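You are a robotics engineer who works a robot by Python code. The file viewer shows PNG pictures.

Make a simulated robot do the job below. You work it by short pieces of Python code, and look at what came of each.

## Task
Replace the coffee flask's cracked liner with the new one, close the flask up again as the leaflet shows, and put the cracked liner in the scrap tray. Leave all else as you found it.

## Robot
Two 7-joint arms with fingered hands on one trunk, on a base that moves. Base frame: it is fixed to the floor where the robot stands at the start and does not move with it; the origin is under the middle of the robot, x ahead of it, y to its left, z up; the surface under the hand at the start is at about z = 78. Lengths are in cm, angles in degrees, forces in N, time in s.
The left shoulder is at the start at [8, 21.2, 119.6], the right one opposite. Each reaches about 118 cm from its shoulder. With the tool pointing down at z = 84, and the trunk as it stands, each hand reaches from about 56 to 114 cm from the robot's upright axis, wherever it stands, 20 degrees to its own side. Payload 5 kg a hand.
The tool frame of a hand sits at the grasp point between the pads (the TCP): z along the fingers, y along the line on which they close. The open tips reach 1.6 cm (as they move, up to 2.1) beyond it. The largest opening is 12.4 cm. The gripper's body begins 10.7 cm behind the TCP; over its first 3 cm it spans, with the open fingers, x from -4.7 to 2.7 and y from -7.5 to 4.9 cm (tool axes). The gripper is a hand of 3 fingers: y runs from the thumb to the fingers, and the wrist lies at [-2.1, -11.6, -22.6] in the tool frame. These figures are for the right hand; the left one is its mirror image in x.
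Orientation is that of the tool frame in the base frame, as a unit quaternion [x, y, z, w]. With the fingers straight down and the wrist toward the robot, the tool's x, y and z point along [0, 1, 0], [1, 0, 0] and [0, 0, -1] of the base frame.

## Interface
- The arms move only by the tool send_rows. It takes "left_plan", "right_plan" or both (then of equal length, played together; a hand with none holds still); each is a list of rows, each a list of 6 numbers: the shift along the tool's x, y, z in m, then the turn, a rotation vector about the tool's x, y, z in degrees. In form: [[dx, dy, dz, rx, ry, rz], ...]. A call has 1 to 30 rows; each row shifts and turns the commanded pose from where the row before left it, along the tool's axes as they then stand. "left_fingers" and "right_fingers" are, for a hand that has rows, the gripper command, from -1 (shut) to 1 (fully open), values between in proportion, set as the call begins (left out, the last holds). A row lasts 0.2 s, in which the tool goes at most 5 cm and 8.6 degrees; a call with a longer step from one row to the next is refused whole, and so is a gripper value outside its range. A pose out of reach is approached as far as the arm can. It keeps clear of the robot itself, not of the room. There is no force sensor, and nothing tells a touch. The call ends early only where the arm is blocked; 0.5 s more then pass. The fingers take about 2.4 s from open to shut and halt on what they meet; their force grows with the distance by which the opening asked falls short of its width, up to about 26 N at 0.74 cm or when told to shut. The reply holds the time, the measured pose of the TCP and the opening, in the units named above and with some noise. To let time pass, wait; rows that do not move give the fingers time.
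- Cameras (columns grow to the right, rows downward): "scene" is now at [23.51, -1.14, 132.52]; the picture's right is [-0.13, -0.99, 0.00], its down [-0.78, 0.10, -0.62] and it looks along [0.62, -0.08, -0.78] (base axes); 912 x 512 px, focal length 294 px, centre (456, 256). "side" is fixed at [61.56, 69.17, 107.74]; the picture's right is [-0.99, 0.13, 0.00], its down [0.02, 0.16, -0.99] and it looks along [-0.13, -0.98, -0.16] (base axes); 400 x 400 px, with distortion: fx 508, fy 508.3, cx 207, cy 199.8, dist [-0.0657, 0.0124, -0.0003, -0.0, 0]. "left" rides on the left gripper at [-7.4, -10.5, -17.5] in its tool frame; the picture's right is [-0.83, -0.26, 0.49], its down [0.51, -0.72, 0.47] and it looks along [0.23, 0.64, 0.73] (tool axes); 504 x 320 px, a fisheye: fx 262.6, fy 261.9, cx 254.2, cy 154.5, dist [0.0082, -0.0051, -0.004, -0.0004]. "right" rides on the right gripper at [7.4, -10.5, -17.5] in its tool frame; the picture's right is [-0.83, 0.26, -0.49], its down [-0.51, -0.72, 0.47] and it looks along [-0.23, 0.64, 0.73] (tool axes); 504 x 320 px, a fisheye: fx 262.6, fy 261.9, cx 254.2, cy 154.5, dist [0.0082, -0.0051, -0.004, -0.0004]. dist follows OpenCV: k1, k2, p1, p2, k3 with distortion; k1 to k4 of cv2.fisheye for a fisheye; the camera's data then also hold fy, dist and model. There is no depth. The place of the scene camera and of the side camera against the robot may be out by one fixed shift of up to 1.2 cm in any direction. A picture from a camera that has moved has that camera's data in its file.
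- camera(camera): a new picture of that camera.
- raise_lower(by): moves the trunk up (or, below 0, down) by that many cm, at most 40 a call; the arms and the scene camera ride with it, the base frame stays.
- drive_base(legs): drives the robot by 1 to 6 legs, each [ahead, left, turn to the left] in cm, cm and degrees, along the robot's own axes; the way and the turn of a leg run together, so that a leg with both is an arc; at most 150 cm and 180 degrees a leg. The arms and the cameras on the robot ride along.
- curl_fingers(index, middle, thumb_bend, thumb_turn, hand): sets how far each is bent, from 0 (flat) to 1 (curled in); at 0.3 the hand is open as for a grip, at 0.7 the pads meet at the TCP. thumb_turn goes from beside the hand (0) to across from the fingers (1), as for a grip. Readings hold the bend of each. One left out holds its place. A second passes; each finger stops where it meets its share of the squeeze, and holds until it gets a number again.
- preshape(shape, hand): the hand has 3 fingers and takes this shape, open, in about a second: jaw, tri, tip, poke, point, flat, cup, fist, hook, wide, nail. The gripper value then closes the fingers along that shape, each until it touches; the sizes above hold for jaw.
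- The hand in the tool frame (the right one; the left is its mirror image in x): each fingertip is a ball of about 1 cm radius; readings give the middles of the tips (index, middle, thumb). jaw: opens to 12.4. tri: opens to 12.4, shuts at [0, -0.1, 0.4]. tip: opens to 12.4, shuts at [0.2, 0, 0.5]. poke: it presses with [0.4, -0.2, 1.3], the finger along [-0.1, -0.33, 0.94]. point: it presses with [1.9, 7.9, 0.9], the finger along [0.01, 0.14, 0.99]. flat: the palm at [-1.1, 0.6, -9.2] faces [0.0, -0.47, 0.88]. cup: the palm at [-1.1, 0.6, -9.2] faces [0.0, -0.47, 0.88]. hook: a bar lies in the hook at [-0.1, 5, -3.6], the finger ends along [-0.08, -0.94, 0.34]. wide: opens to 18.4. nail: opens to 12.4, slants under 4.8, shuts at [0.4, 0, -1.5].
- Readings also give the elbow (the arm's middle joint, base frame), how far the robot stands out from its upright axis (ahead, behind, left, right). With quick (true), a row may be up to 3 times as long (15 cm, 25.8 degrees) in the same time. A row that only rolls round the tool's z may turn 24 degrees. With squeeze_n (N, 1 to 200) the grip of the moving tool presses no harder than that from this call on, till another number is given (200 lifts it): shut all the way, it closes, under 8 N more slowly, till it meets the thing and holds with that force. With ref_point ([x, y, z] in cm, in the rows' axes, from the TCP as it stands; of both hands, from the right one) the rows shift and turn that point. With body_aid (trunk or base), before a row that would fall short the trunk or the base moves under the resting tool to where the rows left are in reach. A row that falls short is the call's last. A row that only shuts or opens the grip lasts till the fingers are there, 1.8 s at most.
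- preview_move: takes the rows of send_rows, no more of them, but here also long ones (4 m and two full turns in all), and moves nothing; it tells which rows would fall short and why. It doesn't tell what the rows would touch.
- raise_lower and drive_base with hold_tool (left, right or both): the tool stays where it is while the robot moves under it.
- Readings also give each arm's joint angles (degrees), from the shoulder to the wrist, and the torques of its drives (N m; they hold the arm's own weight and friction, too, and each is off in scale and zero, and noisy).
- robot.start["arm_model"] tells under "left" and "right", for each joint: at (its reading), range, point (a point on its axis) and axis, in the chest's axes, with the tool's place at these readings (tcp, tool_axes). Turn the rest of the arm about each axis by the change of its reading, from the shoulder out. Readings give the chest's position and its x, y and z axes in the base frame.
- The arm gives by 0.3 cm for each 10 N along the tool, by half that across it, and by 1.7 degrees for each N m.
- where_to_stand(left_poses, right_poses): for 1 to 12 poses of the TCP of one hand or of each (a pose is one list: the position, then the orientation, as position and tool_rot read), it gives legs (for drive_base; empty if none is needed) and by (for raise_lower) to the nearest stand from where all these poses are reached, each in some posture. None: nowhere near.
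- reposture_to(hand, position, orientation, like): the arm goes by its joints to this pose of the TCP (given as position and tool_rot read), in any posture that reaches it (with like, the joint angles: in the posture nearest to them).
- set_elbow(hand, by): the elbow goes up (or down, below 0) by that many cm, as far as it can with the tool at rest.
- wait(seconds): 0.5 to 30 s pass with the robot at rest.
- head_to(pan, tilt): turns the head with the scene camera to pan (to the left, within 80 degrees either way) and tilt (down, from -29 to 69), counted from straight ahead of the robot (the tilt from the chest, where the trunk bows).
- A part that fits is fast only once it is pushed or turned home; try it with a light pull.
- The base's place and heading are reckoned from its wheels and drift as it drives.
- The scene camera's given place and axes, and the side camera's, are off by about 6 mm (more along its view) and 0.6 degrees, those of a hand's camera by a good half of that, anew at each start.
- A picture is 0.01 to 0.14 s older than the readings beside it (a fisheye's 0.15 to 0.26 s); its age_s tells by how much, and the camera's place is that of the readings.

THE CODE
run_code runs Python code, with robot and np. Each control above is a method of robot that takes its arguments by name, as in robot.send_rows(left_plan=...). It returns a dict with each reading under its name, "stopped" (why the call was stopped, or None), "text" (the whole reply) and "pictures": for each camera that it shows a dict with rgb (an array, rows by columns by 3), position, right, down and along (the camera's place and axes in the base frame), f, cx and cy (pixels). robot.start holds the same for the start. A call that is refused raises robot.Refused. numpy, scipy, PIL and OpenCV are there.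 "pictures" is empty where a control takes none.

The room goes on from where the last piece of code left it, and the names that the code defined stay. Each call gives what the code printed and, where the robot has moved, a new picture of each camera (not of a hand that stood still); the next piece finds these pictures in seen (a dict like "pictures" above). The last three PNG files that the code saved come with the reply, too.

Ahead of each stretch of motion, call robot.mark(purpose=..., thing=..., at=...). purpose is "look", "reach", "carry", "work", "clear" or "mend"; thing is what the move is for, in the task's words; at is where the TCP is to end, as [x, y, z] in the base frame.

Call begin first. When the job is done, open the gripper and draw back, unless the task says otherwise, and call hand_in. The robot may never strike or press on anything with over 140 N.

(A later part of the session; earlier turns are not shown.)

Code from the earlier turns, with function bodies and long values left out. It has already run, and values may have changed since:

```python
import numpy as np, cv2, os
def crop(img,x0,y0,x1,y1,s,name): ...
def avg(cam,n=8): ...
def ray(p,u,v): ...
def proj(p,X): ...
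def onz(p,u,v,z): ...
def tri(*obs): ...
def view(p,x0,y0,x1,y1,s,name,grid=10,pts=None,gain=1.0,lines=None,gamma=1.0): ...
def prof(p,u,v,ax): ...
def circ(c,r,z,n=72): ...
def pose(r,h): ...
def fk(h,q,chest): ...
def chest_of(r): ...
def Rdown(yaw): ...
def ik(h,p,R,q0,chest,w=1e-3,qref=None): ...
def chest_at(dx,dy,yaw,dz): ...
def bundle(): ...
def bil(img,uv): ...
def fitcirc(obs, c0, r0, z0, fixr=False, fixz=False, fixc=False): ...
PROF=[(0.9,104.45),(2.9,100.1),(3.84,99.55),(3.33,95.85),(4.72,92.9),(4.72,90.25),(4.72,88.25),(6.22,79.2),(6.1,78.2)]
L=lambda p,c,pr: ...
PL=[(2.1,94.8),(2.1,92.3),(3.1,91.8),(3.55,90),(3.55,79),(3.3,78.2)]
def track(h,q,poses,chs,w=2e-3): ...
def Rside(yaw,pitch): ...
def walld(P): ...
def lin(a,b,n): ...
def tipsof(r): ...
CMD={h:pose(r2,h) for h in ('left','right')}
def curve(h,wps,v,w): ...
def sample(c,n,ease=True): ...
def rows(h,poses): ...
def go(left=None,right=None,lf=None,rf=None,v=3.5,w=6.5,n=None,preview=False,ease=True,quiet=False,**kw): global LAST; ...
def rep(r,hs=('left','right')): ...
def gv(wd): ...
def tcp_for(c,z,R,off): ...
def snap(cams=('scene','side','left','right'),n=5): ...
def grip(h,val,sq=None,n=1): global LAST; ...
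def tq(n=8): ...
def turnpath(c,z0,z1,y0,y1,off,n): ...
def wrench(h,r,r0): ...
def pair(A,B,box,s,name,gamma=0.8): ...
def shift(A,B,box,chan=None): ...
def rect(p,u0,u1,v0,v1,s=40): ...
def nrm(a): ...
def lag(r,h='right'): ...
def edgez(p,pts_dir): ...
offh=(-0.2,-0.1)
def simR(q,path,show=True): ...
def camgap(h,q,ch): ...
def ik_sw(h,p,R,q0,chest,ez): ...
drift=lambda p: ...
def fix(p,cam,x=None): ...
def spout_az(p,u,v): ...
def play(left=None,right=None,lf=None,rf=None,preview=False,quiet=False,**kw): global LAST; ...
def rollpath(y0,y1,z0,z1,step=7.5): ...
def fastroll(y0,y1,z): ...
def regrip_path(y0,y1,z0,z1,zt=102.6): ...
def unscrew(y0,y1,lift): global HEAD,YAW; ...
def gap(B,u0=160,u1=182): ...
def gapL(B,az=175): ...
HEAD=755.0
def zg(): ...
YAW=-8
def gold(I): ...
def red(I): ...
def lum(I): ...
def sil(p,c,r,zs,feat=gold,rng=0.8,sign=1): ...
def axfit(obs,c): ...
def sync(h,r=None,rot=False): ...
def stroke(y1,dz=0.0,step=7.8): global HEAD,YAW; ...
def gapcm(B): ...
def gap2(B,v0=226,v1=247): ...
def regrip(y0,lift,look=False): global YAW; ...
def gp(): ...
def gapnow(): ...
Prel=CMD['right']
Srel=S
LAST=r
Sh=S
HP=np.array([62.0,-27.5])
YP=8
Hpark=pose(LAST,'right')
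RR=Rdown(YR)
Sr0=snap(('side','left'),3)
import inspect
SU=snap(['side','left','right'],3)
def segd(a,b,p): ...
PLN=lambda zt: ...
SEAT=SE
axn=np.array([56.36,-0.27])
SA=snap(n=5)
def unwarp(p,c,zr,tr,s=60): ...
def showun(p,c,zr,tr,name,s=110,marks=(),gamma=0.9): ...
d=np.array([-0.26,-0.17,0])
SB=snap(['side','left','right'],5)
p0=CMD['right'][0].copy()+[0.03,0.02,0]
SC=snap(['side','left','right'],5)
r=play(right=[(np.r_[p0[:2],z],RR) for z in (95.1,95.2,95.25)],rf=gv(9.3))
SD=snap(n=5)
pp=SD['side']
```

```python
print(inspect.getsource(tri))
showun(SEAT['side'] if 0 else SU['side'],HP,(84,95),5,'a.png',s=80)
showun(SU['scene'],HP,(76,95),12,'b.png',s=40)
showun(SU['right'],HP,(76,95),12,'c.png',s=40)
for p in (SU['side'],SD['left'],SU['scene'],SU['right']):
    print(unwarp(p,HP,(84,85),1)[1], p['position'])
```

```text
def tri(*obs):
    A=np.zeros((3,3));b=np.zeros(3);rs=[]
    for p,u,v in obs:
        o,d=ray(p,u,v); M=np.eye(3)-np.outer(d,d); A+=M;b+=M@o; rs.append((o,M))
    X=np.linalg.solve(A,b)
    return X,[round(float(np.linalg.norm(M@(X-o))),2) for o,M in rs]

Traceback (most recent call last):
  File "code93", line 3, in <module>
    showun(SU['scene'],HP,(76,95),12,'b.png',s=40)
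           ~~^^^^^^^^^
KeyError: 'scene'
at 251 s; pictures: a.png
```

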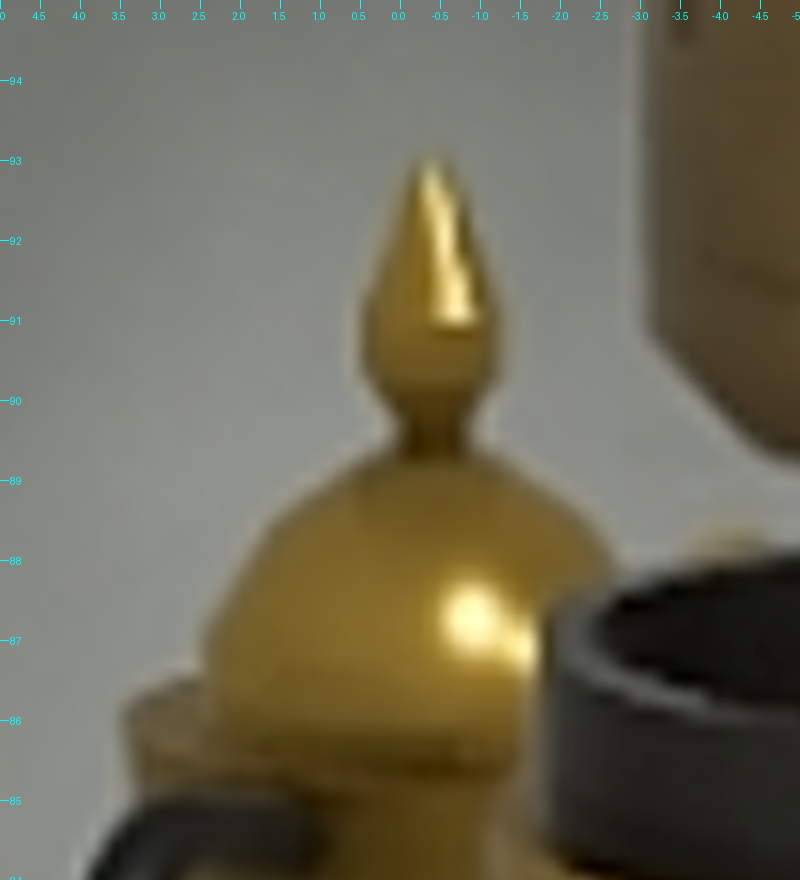

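```python
HP2=np.array([61.8,-27.4]); RH=Rdown(8)
sync('right'); p0=CMD['right'][0].copy()
GH=tcp_for(HP2,84.35,RH,offh)
W=[(p0+[0,-0.1,3.4],RR),(p0+[1,-5,4.3],RR),(GH+[-0.8,4,12.7],Rdown(9)),(GH+[0,0,9],RH),(GH+[0,0,4.5],RH)]
PS=go(right=W,v=3.2,preview=True)
chN=chest_of(LAST)
q=simR(np.array(LAST['right_joint angles']),PS['right'][::2]+[(GH,RH)])
for p,R in PS['right']: print(p.round(1),end=' ')
print([ (k, list(globals()[k].keys())) for k in ('Sg','Srel','Sh','X')])
pair(Srel['right'],Sh['right'],(120,60,400,320),2,'a.png')
```

```text
14 every row is in reach
right fingertips at the last pose, as now bent (base frame): [[67.3, -25.6, 88.3], [67.6, -28.1, 88.3], [56.3, -28.1, 88.5]]
12 [ 42.  36. -35. 111.  32. -80.  29.] 0.0 [ 13.3 -31.  104.5] [21.2 40.8]
12 [ 44.  39. -33. 111.  36. -81.  28.] 0.0 [ 13.5 -32.5 106. ] [19.7 38.2]
12 [ 43.  43. -29. 108.  40. -77.  23.] 0.0 [ 11.7 -35.6 107.7] [17.1 31.6]
11 [ 41.  46. -26. 104.  44. -74.  19.] 0.0 [ 10.1 -37.8 109. ] [15.2 25.4]
9 [ 40.  49. -24.  99.  48. -70.  14.] 0.0 [  8.9 -39.3 110. ] [14.  19.7]
8 [ 39.  50. -23.  92.  50. -65.   9.] 0.0 [  8.  -40.  110.4] [13.5 14.4]
8 [ 37.  49. -24.  89.  49. -61.   7.] 0.0 [  7.3 -39.2 108.9] [14.4 13.7]
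8 [ 35.  47. -25.  85.  47. -56.   6.] 0.0 [  6.9 -37.9 107.1] [15.8 13.7]
[56.3  0.2 96.6] [56.3  0.1 98.6] [56.8 -2.4 99.4] [57.5 -5.8 99.5] [58.2 -8.9 99.4] [ 58.8 -12.   99.2] [ 59.4 -15.1  98.8] [ 60.1 -18.2  98.3] [ 60.6 -21.   97.7] [ 61.2 -23.6  96.9] [ 61.7 -26.4  94.9] [ 61.9 -27.2  92.4] [ 61.9 -27.2  90.1] [ 61.9 -27.2  88.8] [('Sg', ['side', 'left']), ('Srel', ['side', 'left']), ('Sh', ['side', 'left', 'scene']), ('X', ['side', 'left'])]
Traceback (most recent call last):
  File "code94", line 10, in <module>
    pair(Srel['right'],Sh['right'],(120,60,400,320),2,'a.png')
         ~~~~^^^^^^^^^
KeyError: 'right'
at 251 s; pictures: scene, side
```

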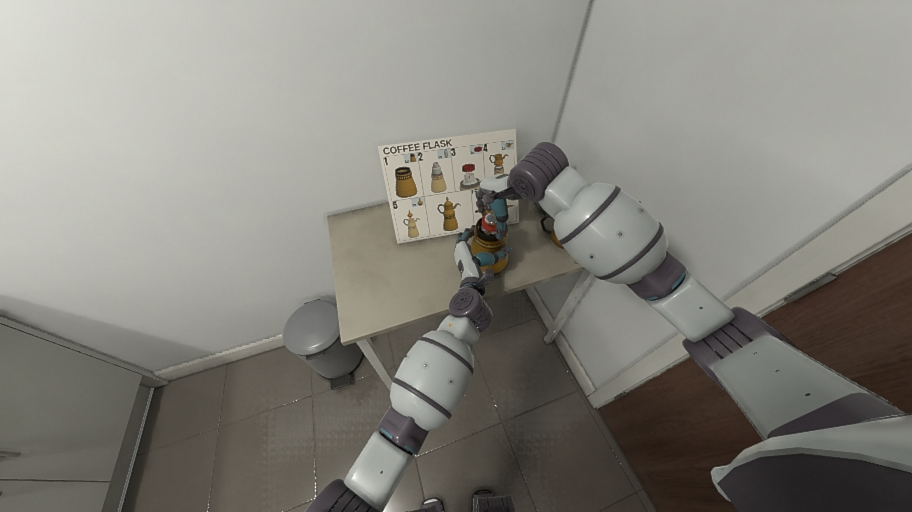

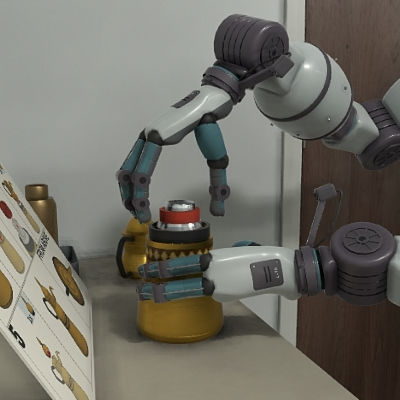

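```python
robot.mark(purpose='reach',thing='flask head with its lid',at=GH.round(1).tolist())
r=go(right=W,v=3.2,rf=gv(9.5)); print('wall',walld(r['right_elbow']))
SA=snap(n=5)
PH=[(0.9,90.95),(2.9,86.6),(3.84,86.05),(3.33,82.35),(4.72,79.4),(4.72,78.05)]
view(SA['right'],160,100,330,300,5,'a.png',grid=10,lines=L(SA['right'],HP2,PH),gamma=0.8)
showun(SA['side'],HP2,(82,95),8,'b.png',s=60)
```

```text
t 253.7 right p [ 62.06 -27.12  88.97] err [0.19 0.07 0.12] rot [0.4 0.4 0. ] w 9.57 elbow [7.56, -38.66, 108.79] q [37.0, 48.4, -24.1, 87.6, 49.2, -60.0, 6.8] tq [23.72, 16.65, 14.18, 7.33, 0.19, 1.57, -0.03]
wall [14.91176]
at 254 s; pictures: scene, right, side, a.png, b.png
```

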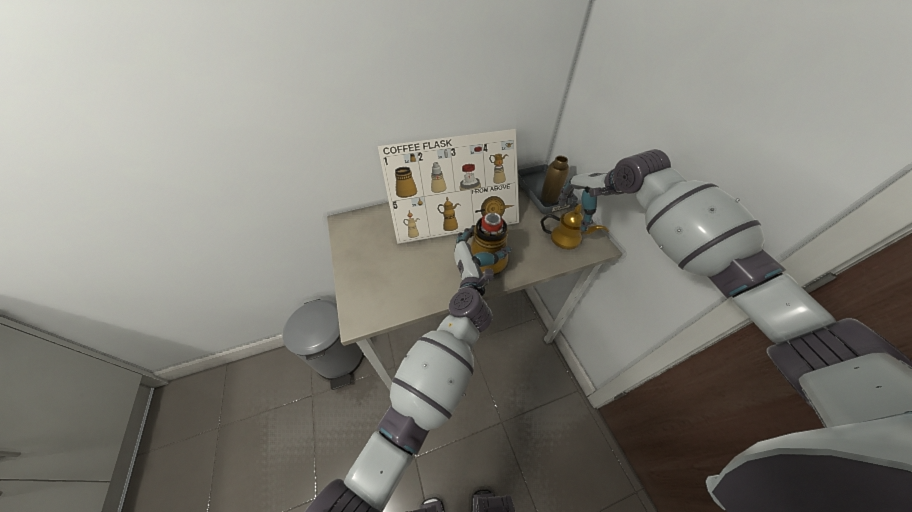

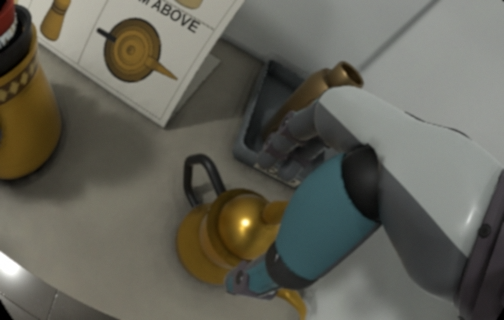

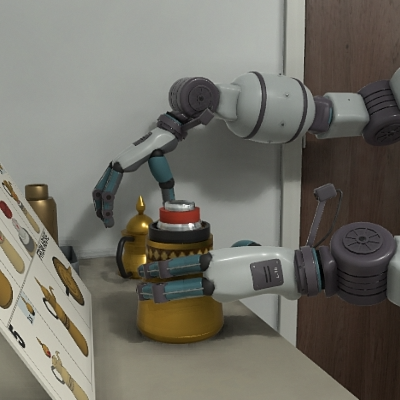

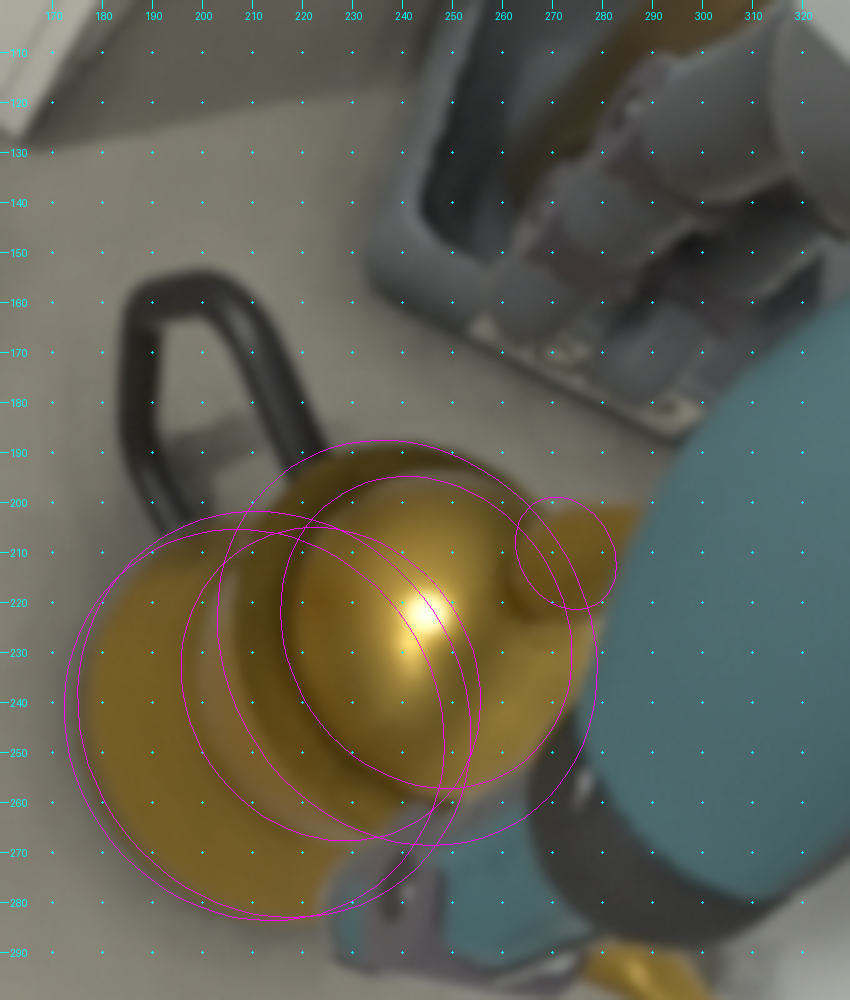

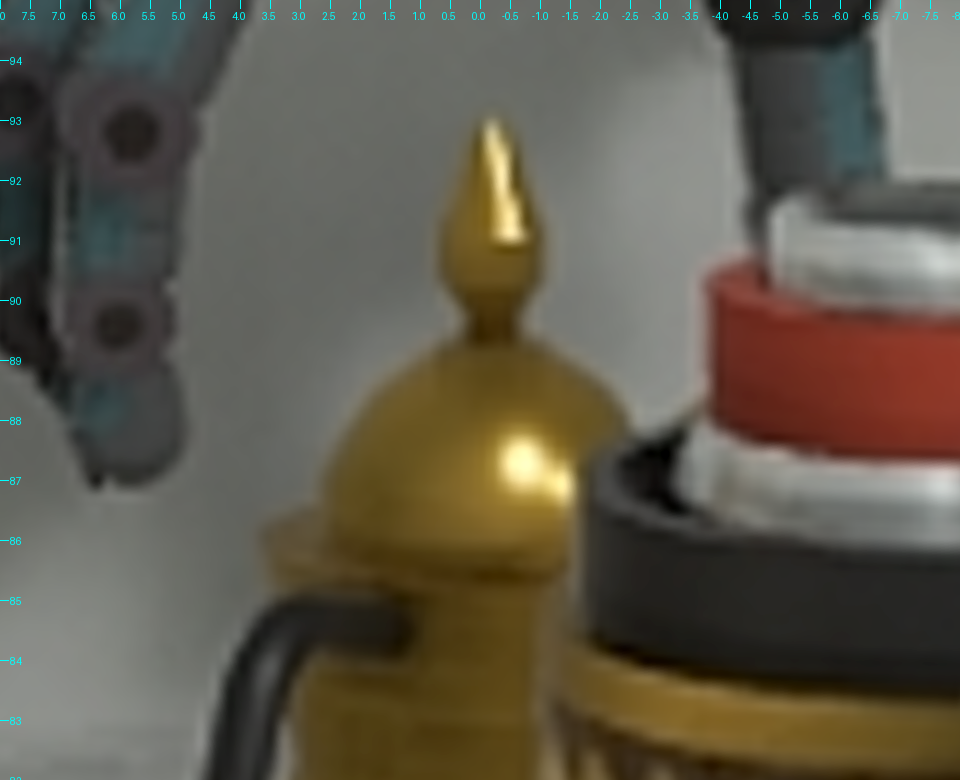

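```python
HP2=np.array([61.72,-27.6]); sync('right'); GH=tcp_for(HP2,84.33,RH,offh)
r=play(right=[(GH+[0,0,z],RH) for z in (3.9,2.5,1.2,0.35,0)])
e=np.array(r['right_position'])-GH
if np.abs(e).max()>0.12: CMD['right']=(CMD['right'][0]+0.8*e,RH)
SA=snap(['side','right'],3)
r=play(right=[(GH,RH)]*4,rf=-1,squeeze_n=200)
if r['right_width']>6.15: r=play(right=[(GH,RH)]*2)
print(r['right_fingertips'])
SB=snap(['side','right','left'],3); SHG=SB
pair(SA['right'],SB['right'],(170,120,330,300),3.2,'a.png')
pair(SA['side'],SB['side'],(90,170,180,290),5,'b.png')
```

```text
t 255.1 right p [ 61.63 -27.58  84.23] err [-0.16 -0.19 -0.1 ] rot [0.3 0.3 0. ] w 9.57 elbow [6.88, -38.16, 107.4] q [34.8, 46.9, -24.7, 84.4, 48.3, -55.7, 5.1] tq [24.36, 16.87, 14.43, 7.16, 0.07, 1.53, -0.17]
t 256.3 right p [ 61.86 -27.46  84.25] err [ 0.07 -0.07 -0.08] rot [0.3 0.3 0. ] w 6.94 elbow [7.12, -37.95, 107.59] q [35.0, 46.8, -24.7, 84.4, 48.2, -55.9, 5.2] tq [24.55, 17.15, 12.73, 6.75, 0.26, 1.67, 0.01]
t 257.4 right p [ 61.88 -27.44  84.35] err [ 0.09 -0.05  0.02] rot [0.2 0.3 0. ] w 5.91 elbow [7.2, -37.91, 107.32] q [35.1, 46.8, -24.7, 84.3, 48.2, -55.8, 5.2] tq [26.25, 17.2, 14.98, 5.87, 0.07, 1.55, -0.26]
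[[0.96, 3.85, 0.43], [-1.59, 3.62, 0.51], [0.1, -4.46, 0.39]]
at 257 s; pictures: scene, right, side, a.png, b.png
```

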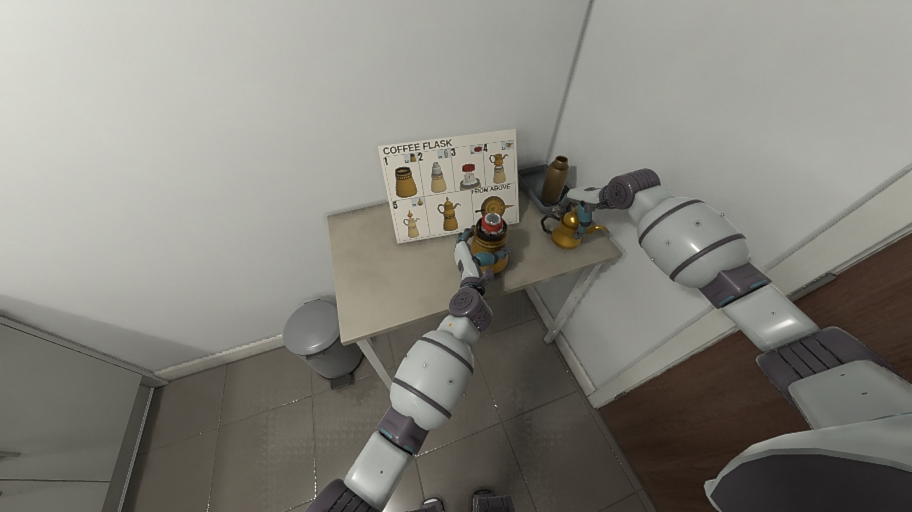

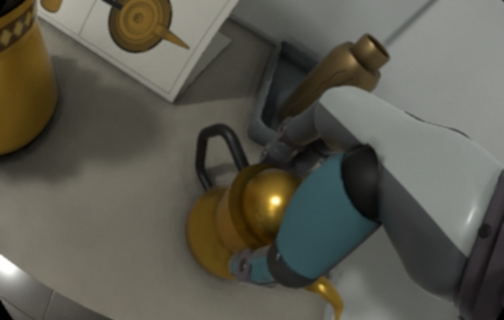

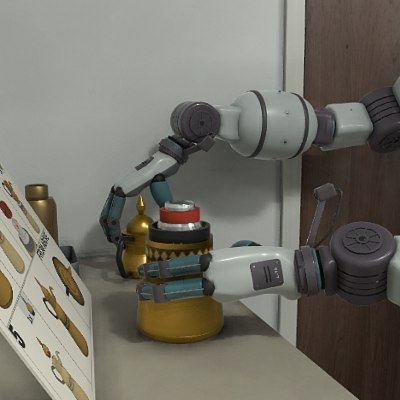

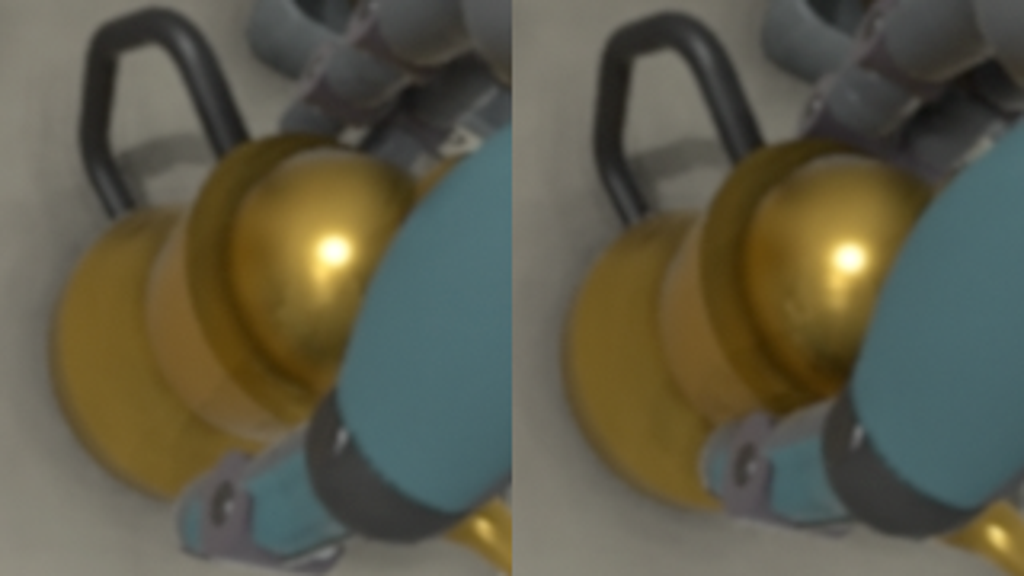

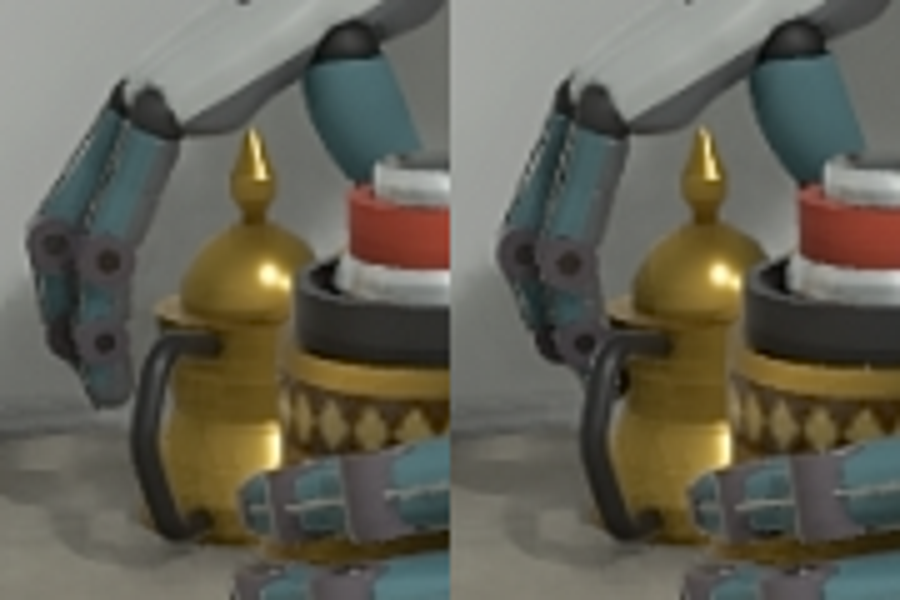

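```python
axb=np.array([56.44,-0.26]); offh2=(-0.2,-0.2)
RS=Rdown(42); GS=tcp_for(axb,103.3,RS,offh2)
p0=CMD['right'][0].copy()
robot.mark(purpose='carry',thing='flask head with its lid',at=tcp_for(axb,99.0,RS,offh2).round(1).tolist())
W=[(p0+[0,0,2],RH),(p0+[-0.5,2.5,11],Rdown(10)),(np.array([59.6,-16.5,103.3]),Rdown(19)),(np.array([57.7,-7,104.6]),Rdown(33)),(GS,RS)]
PS=go(right=W,v=2.8,preview=True)
q=simR(np.array(LAST['right_joint angles']),PS['right'][::3])
r=go(right=W,v=2.8); print('wall',walld(r['right_elbow']))
SA=snap(n=5)
print('in hand',shift(SHG['right'],SA['right'],(230,172,275,235),1))
print(showun(SA['left'],axb,(90,103),7,'a.png',s=70,marks=[(4.33,91.6,93),(4.87,96.9,98.4)]))
print(showun(SA['side'],axb,(90,113),7,'b.png',s=45,marks=[(4.22,91.6,93),(4.72,96.9,98.4),(0,105,113)]))
```

```text
17 every row is in reach
right fingertips at the last pose, as now bent (base frame): [[58.7, 3.1, 102.9], [60.2, 1.2, 102.9], [53.1, -3.0, 103.0]]
8 [ 35.  47. -25.  85.  48. -56.   6.] 0.0 [  6.9 -38.3 107.5] [15.4 13.5]
9 [ 38.  50. -24.  91.  50. -63.   8.] 0.0 [  7.5 -39.7 109.6] [13.9 14.6]
13 [ 42.  50. -24.  98.  52. -70.  10.] 0.0 [  9.  -40.1 111.2] [13.2 17.8]
20 [ 45.  49. -26. 103.  54. -75.   8.] 0.0 [ 11.2 -39.1 111.6] [13.7 23. ]
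32 [ 48.  45. -29. 106.  57. -77.   3.] 0.0 [ 13.7 -36.8 110.9] [15.4 28.8]
41 [ 50.  41. -33. 107.  58. -78.  -1.] 0.0 [ 15.8 -34.  109.5] [17.8 34.4]
t 261.2 right p [ 5.6520e+01 -8.0000e-02  1.0344e+02] err [ 0.07 -0.1   0.14] rot [ 0.1  0.2 -0.3] w 5.88 elbow [16.5, -33.72, 109.28] q [50.0, 40.4, -33.7, 106.7, 58.7, -77.5, -1.2] tq [30.9, 7.63, 14.2, 5.93, 0.31, 1.71, 0.01]
wall [17.91532]
in hand [-0.03 -4.86]
[0.26284674 0.9648376 ]
[ 0.99677371 -0.08026317]
at 261 s; pictures: scene, right, side, a.png, b.png
```

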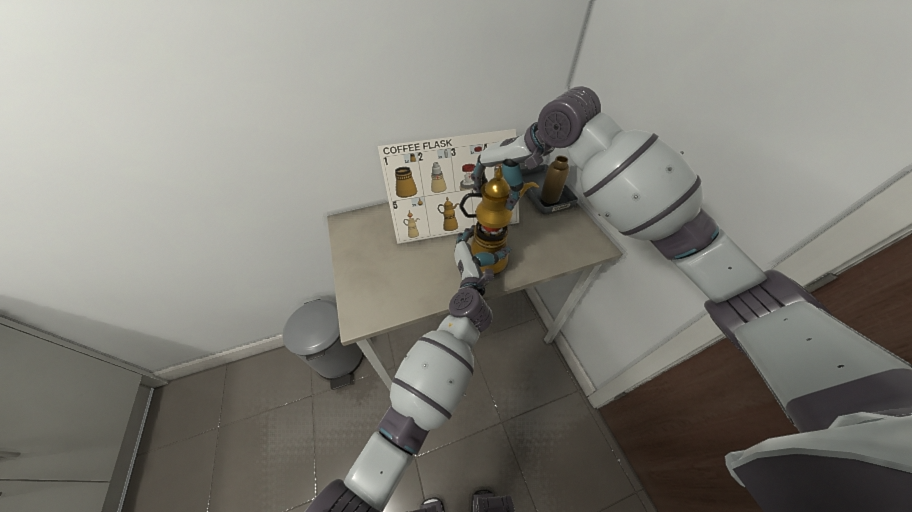

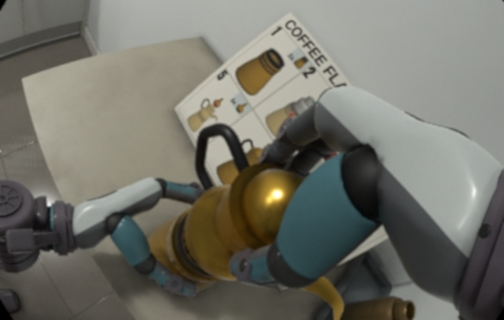

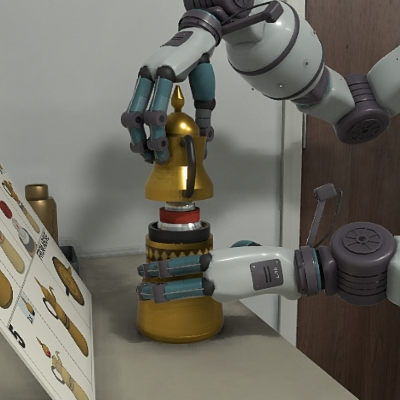

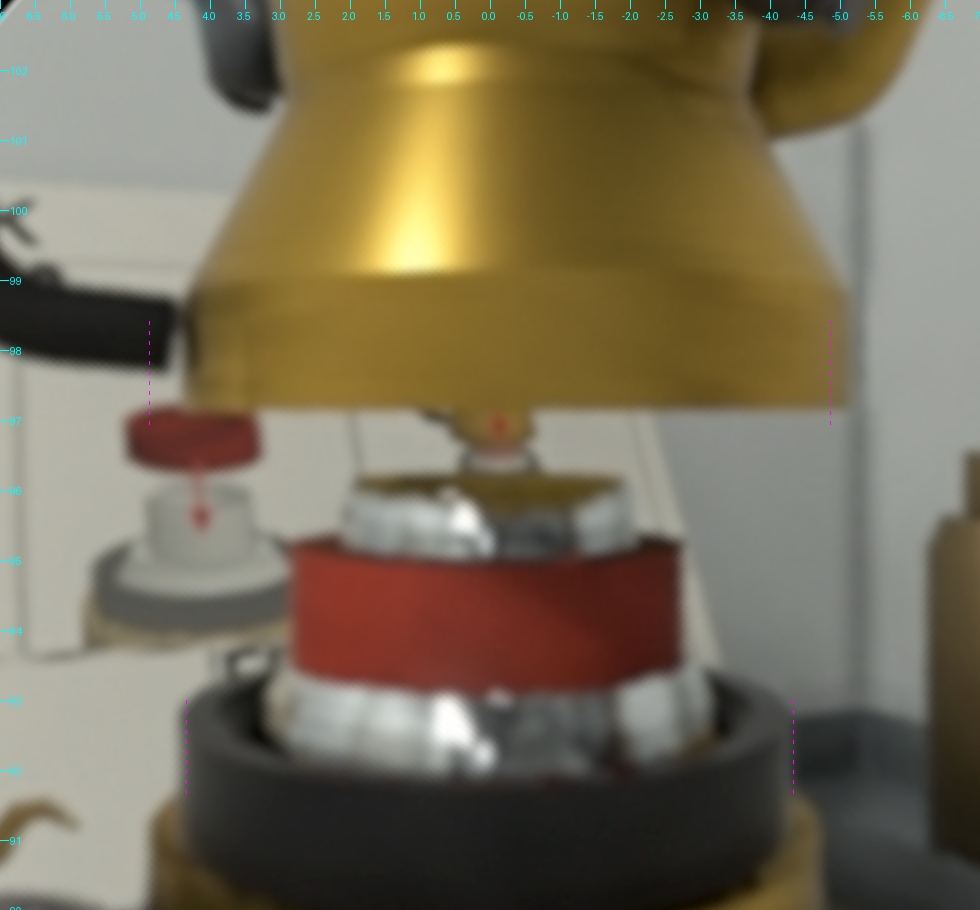

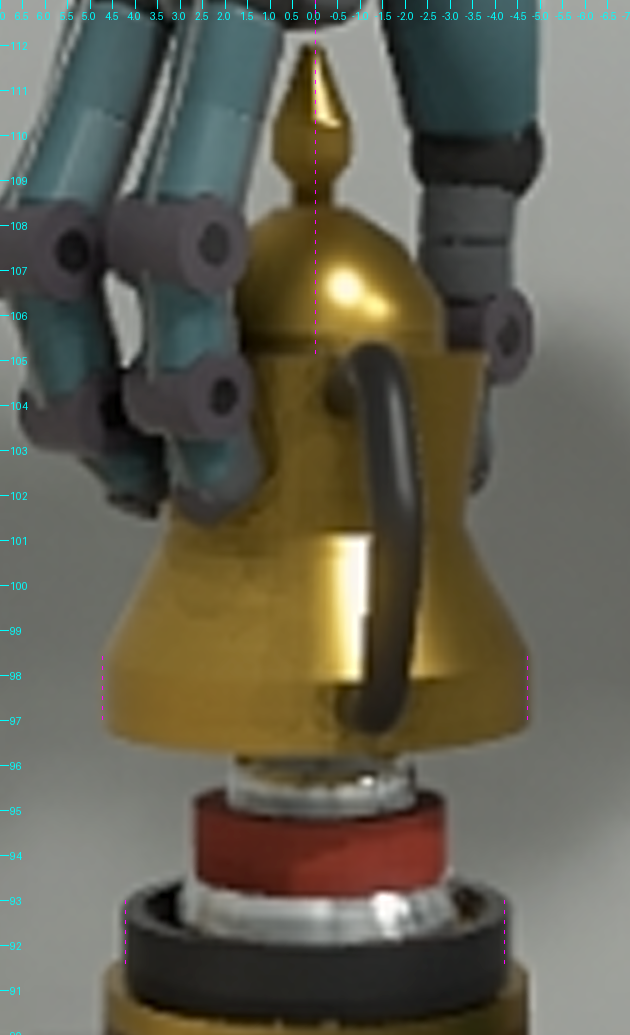

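```python
sync('right'); p0=CMD['right'][0].copy(); d=np.array([0.07,0.42,0])
r=play(right=[(np.r_[(p0+d*f)[:2],z],RS) for f,z in ((0.7,103.1),(1,102.3),(1,101.3),(1,100.4),(1,99.9),(1,99.7))])
SB=snap(['side','left','right'],5)
showun(SB['left'],axb,(90,98),6,'a.png',s=85,marks=[(4.33,91.6,93),(4.75,93.4,95)])
showun(SB['side'],axb,(90,98),6,'b.png',s=85,marks=[(4.22,91.6,93),(4.72,93.4,95)])
print(gapnow())
```

```text
t 262.7 right p [56.5   0.39 99.56] err [-0.09  0.05 -0.14] rot [0.1 0.3 0.4] w 5.88 elbow [15.5, -33.47, 108.13] q [47.5, 40.0, -34.7, 105.4, 57.2, -74.4, -2.8] tq [29.98, 6.76, 14.94, 6.96, 0.31, 1.78, -0.09]
(1.73, 243.2)
at 263 s; pictures: scene, right, side, a.png, b.png
```

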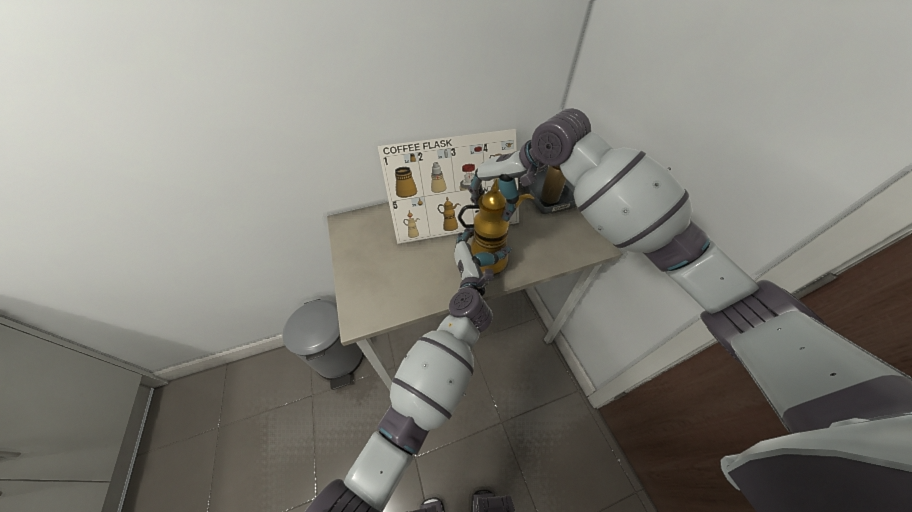

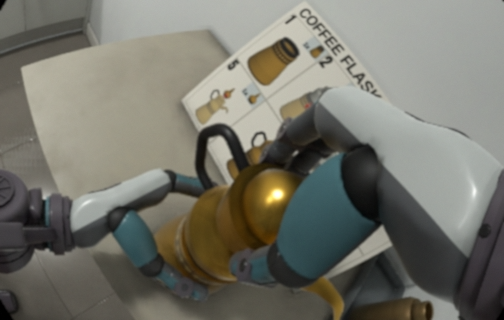

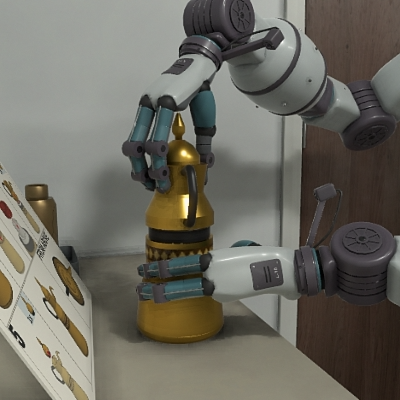

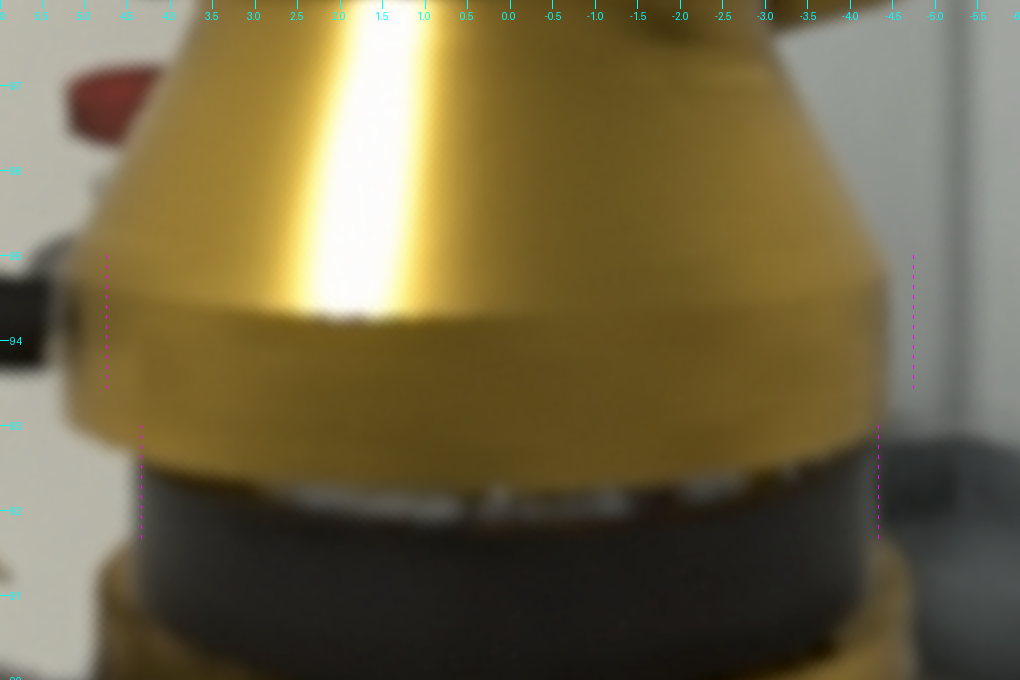

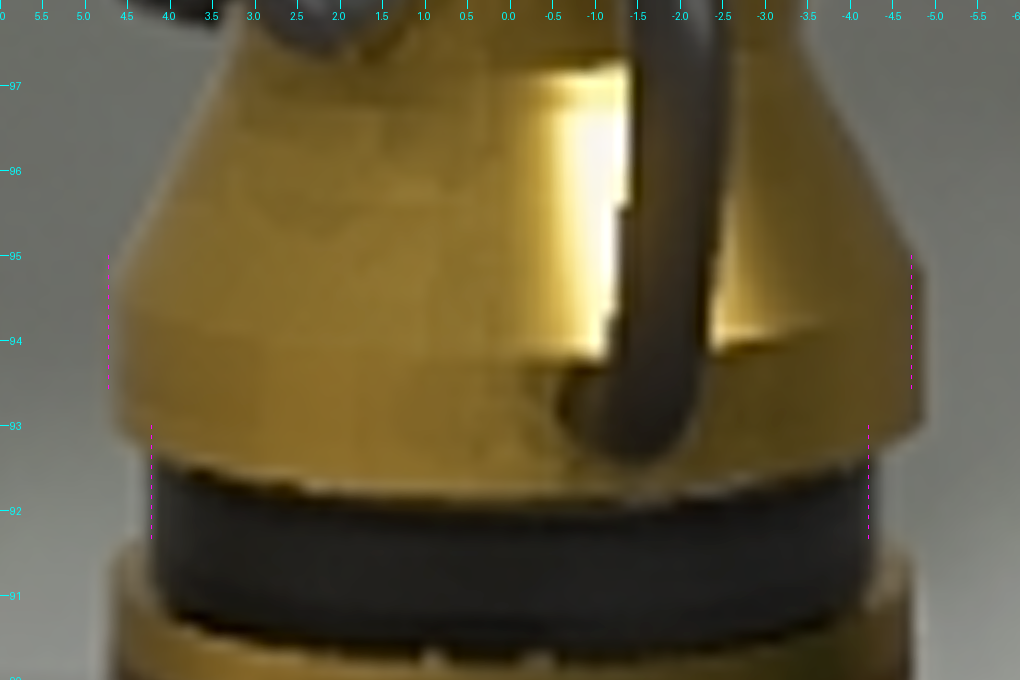

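```python
print('in hand handle',shift(SA['right'],SB['right'],(192,120,235,150),1),'dome',shift(SA['right'],SB['right'],(226,175,262,235),1))
print('left: body',shift(SA['left'],SB['left'],(225,150,290,235),1),'leaflet',shift(SA['left'],SB['left'],(220,10,290,70),1))
print(SA['left']['position'],SB['left']['position'],SA['right']['position'],SB['right']['position'])
print(SA['left']['right'],SB['left']['right'],SA['right']['right'],SB['right']['right'],SA['right']['along'],SB['right']['along'])
SC=snap(['side','left','right','scene'],5)
showun(SC['left'],axb,(86,108),7,'a.png',s=45,marks=[(4.33,91.6,93),(4.8,88,95),(0,86,108),(3.35,96,103)])
showun(SA['left'],axb,(86,108),7,'b.png',s=45,marks=[(4.33,91.6,93),(4.8,88,99),(0,86,108),(3.35,100,106)])
showun(Srel['left'],axb,(86,108),7,'c.png',s=45,marks=[(4.33,91.6,93),(4.8,88,95),(0,86,108),(3.35,96,103)])
```

```text
in hand handle [0.01 0.01] dome [0.02 0.01]
left: body [-0.02 -0.01] leaflet [ 0.34 -0.01]
[38.6913368   4.5751954  97.18719677] [38.69135601  4.57525131 97.18721189] [ 43.72261232  -1.22188575 120.81917876] [ 43.71927811  -0.89096243 117.05954653]
[ 0.2199695  -0.66966119  0.70937107] [ 0.2198694  -0.66976116  0.70927115] [ 0.75252011 -0.44477763  0.48566762] [ 0.75662572 -0.43856932  0.48506665] [ 0.62705955  0.25857749 -0.73485731] [ 0.62452586  0.26497251 -0.73475314]
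at 263 s; pictures: a.png, b.png, c.png
```

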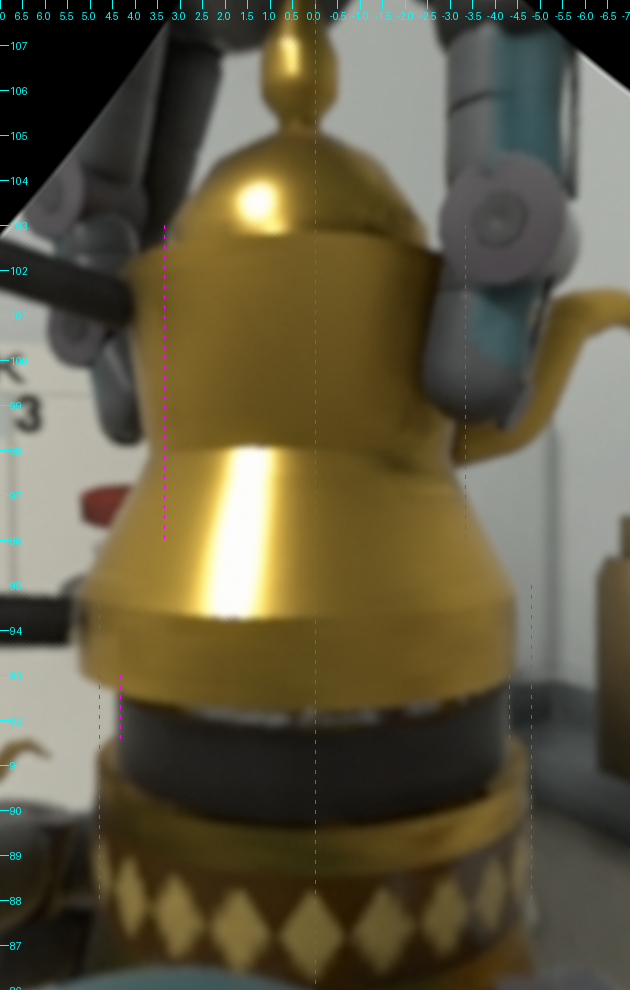

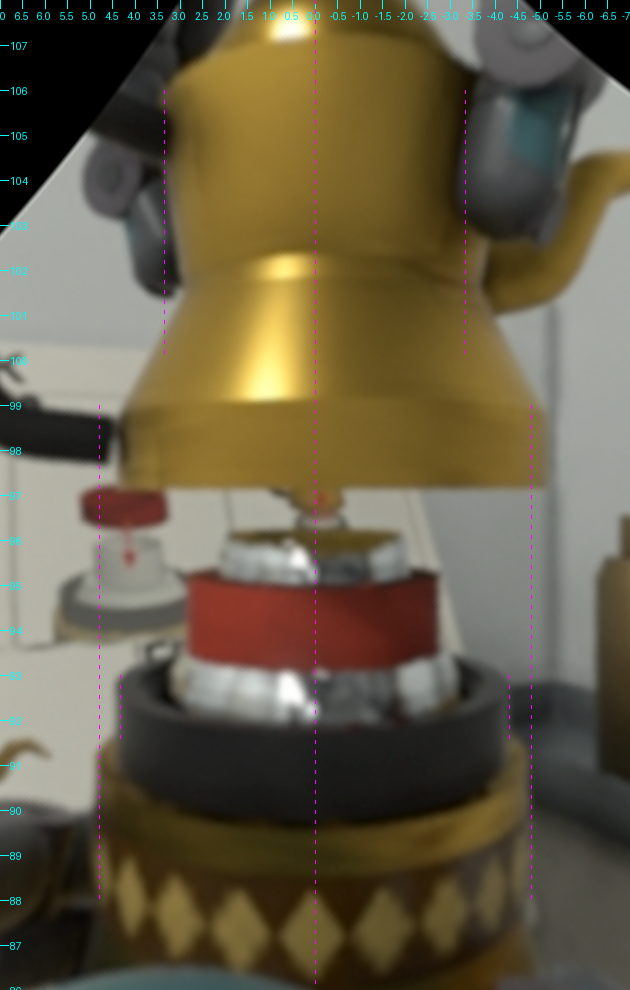

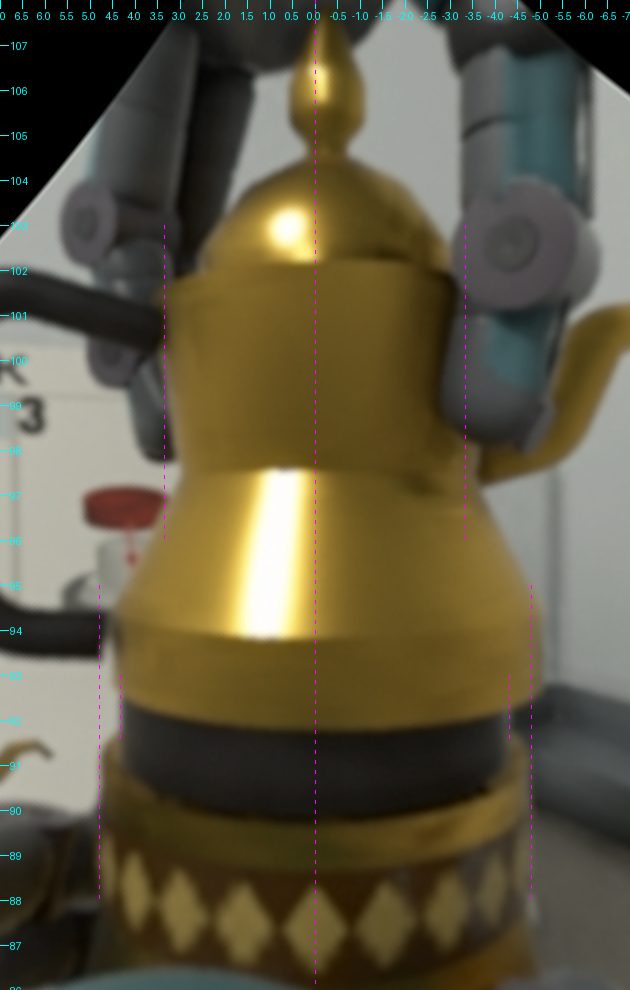

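```python
def headoff(S,zh,show=True):
    out=[];A=[]
    for c in ('left','side'):
        n,o1,d1=sil(S[c],axb,4.72,np.linspace(zh+0.35,zh+1.2,5))
        n,o2,d2=sil(S[c],axb,4.72,np.linspace(90.4,91.1,5))
        A.append(n); out.append(o1-o2)
        if show: print(c,'head',round(o1,2),round(d1,2),'body',round(o2,2),round(d2,2))
    return np.linalg.solve(np.array(A),np.array(out)).round(2)
print(headoff(SC,93.25))
sync('right'); p0=CMD['right'][0].copy(); d=np.array([0.06,-0.32,0])
r=play(right=[(p0+d*0.7,RS),(p0+d-[0,0,0.1],RS),(p0+d-[0,0,0.18],RS)])
SB=snap(['side','left','right'],5)
print(headoff(SB,93.1),gapnow())
showun(SB['left'],axb,(90,98),6,'a.png',s=85,marks=[(4.33,91.6,93),(4.85,90,95)])
showun(SB['side'],axb,(90,98),6,'b.png',s=85,marks=[(4.22,91.6,93),(4.75,90,95)])
```

```text
left head 0.37 -0.1 body 0.07 -0.17
side head -0.12 -0.06 body -0.04 -0.08
[-0.06  0.33]
t 263.8 right p [5.663e+01 5.000e-02 9.945e+01] err [ 0.07 -0.02  0.07] rot [0.1 0.2 0.4] w 5.88 elbow [15.02, -33.4, 108.28] q [47.4, 40.1, -34.5, 105.1, 57.4, -74.2, -3.2] tq [29.88, 8.36, 14.64, 6.9, 0.41, 1.85, -0.13]
left head 0.08 -0.15 body 0.07 -0.16
side head 0.01 -0.09 body -0.03 -0.09
[0.04 0.  ] (1.64, 243.2)
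at 264 s; pictures: scene, right, side, a.png, b.png
```

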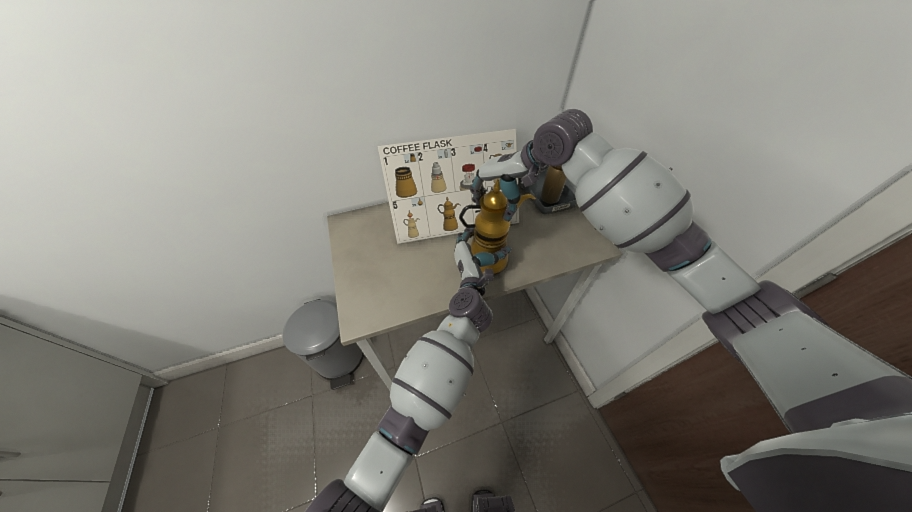

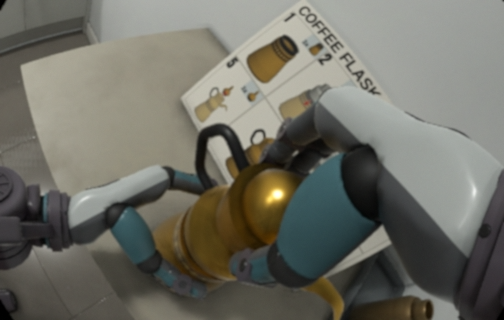

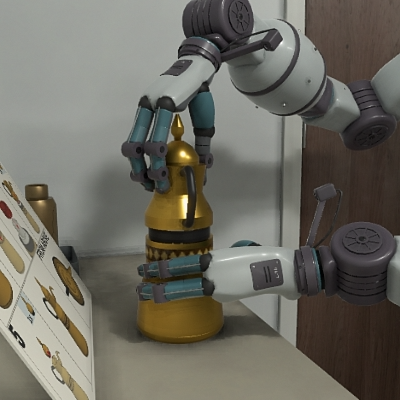

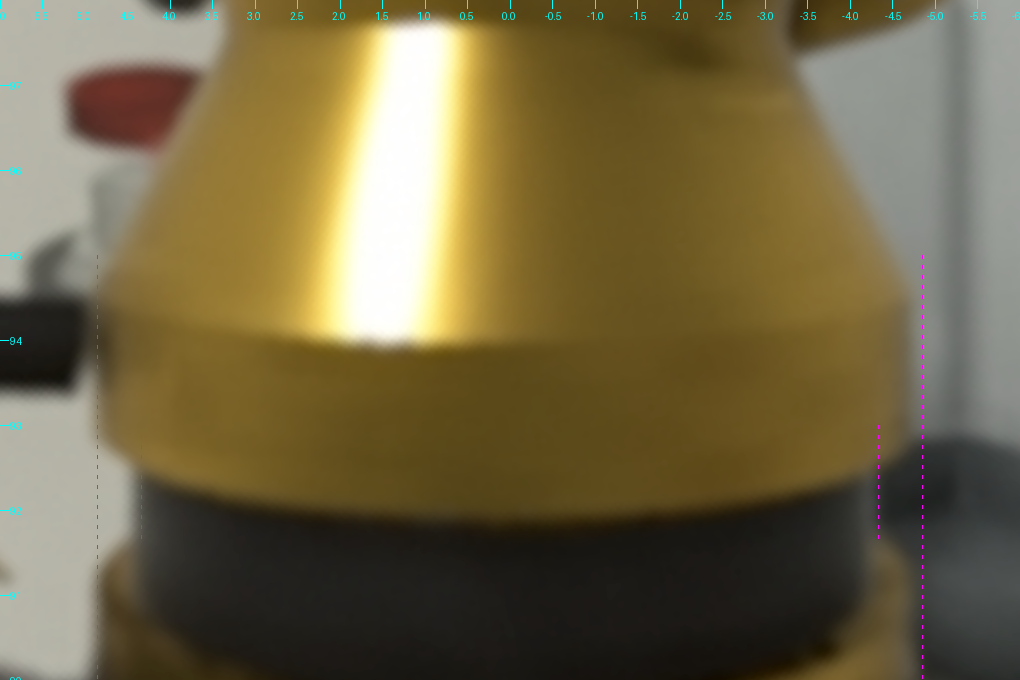

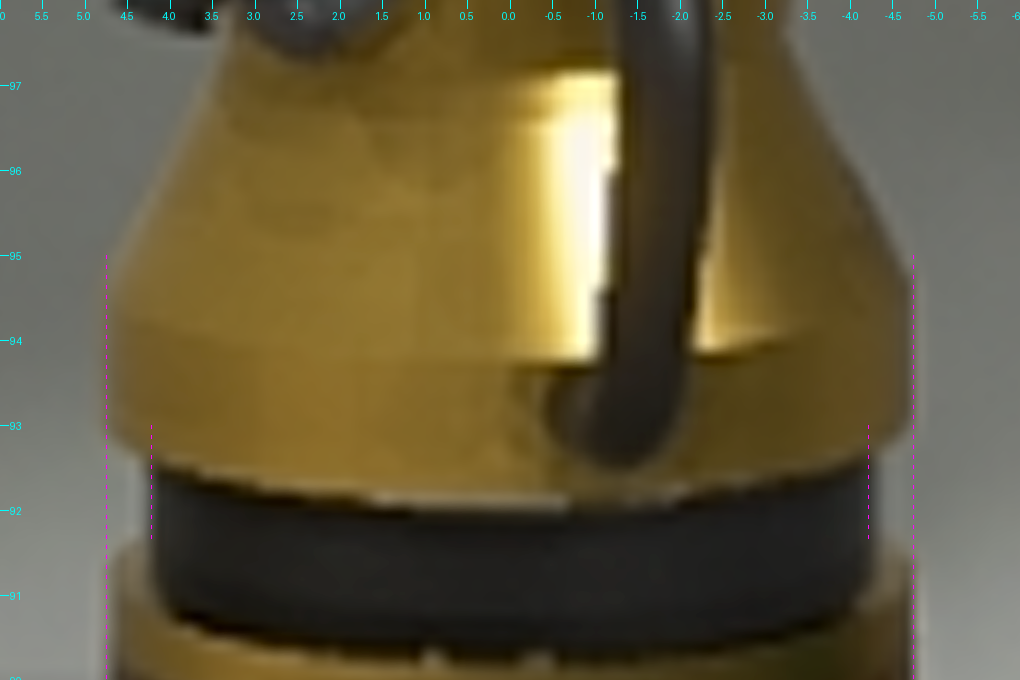

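```python
sync('right'); p0=CMD['right'][0].copy()+[-0.03,0,0]
r=play(right=[(p0-[0,0,z],RS) for z in (0.25,0.5,0.65,0.7)]); rep(r,['left'])
SC=snap(['side','left','right'],5)
print('lag',lag(r),headoff(SC,92.8),gapnow(),'in hand',shift(SB['right'],SC['right'],(192,120,235,150),1))
showun(SC['left'],axb,(90,98),6,'a.png',s=85,marks=[(4.33,91.6,93),(4.85,90,95)])
showun(SC['side'],axb,(90,98),6,'b.png',s=85,marks=[(4.22,91.6,93),(4.75,90,95)])
```

```text
t 264.6 right p [56.46  0.25 98.98] err [-0.14  0.2   0.23] rot [0.1 0.2 0.4] w 5.87 elbow [14.98, -33.09, 107.87] q [47.0, 40.1, -34.6, 105.0, 57.1, -73.7, -3.3] tq [28.56, 8.44, 14.05, 5.12, -0.22, 1.53, -0.17]
t 264.6 left p [56.78 -0.73 86.63] err [-0.12 -0.04  0.33] rot [-0.  -0.2  0.2] w 9.2 elbow [-2.06, 35.42, 89.16] q [16.5, -0.8, -36.5, 88.8, -56.9, -27.7, 143.8] tq [19.27, -11.85, 1.63, 16.33, -0.66, 0.21, 0.01]
left head 0.08 -0.14 body 0.06 -0.16
side head -0.03 -0.1 body -0.04 -0.09
lag -0.23000000000000398 [0.01 0.02] (1.13, 243.23) in hand [-0.17  0.21]
at 265 s; pictures: scene, right, side, a.png, b.png
```

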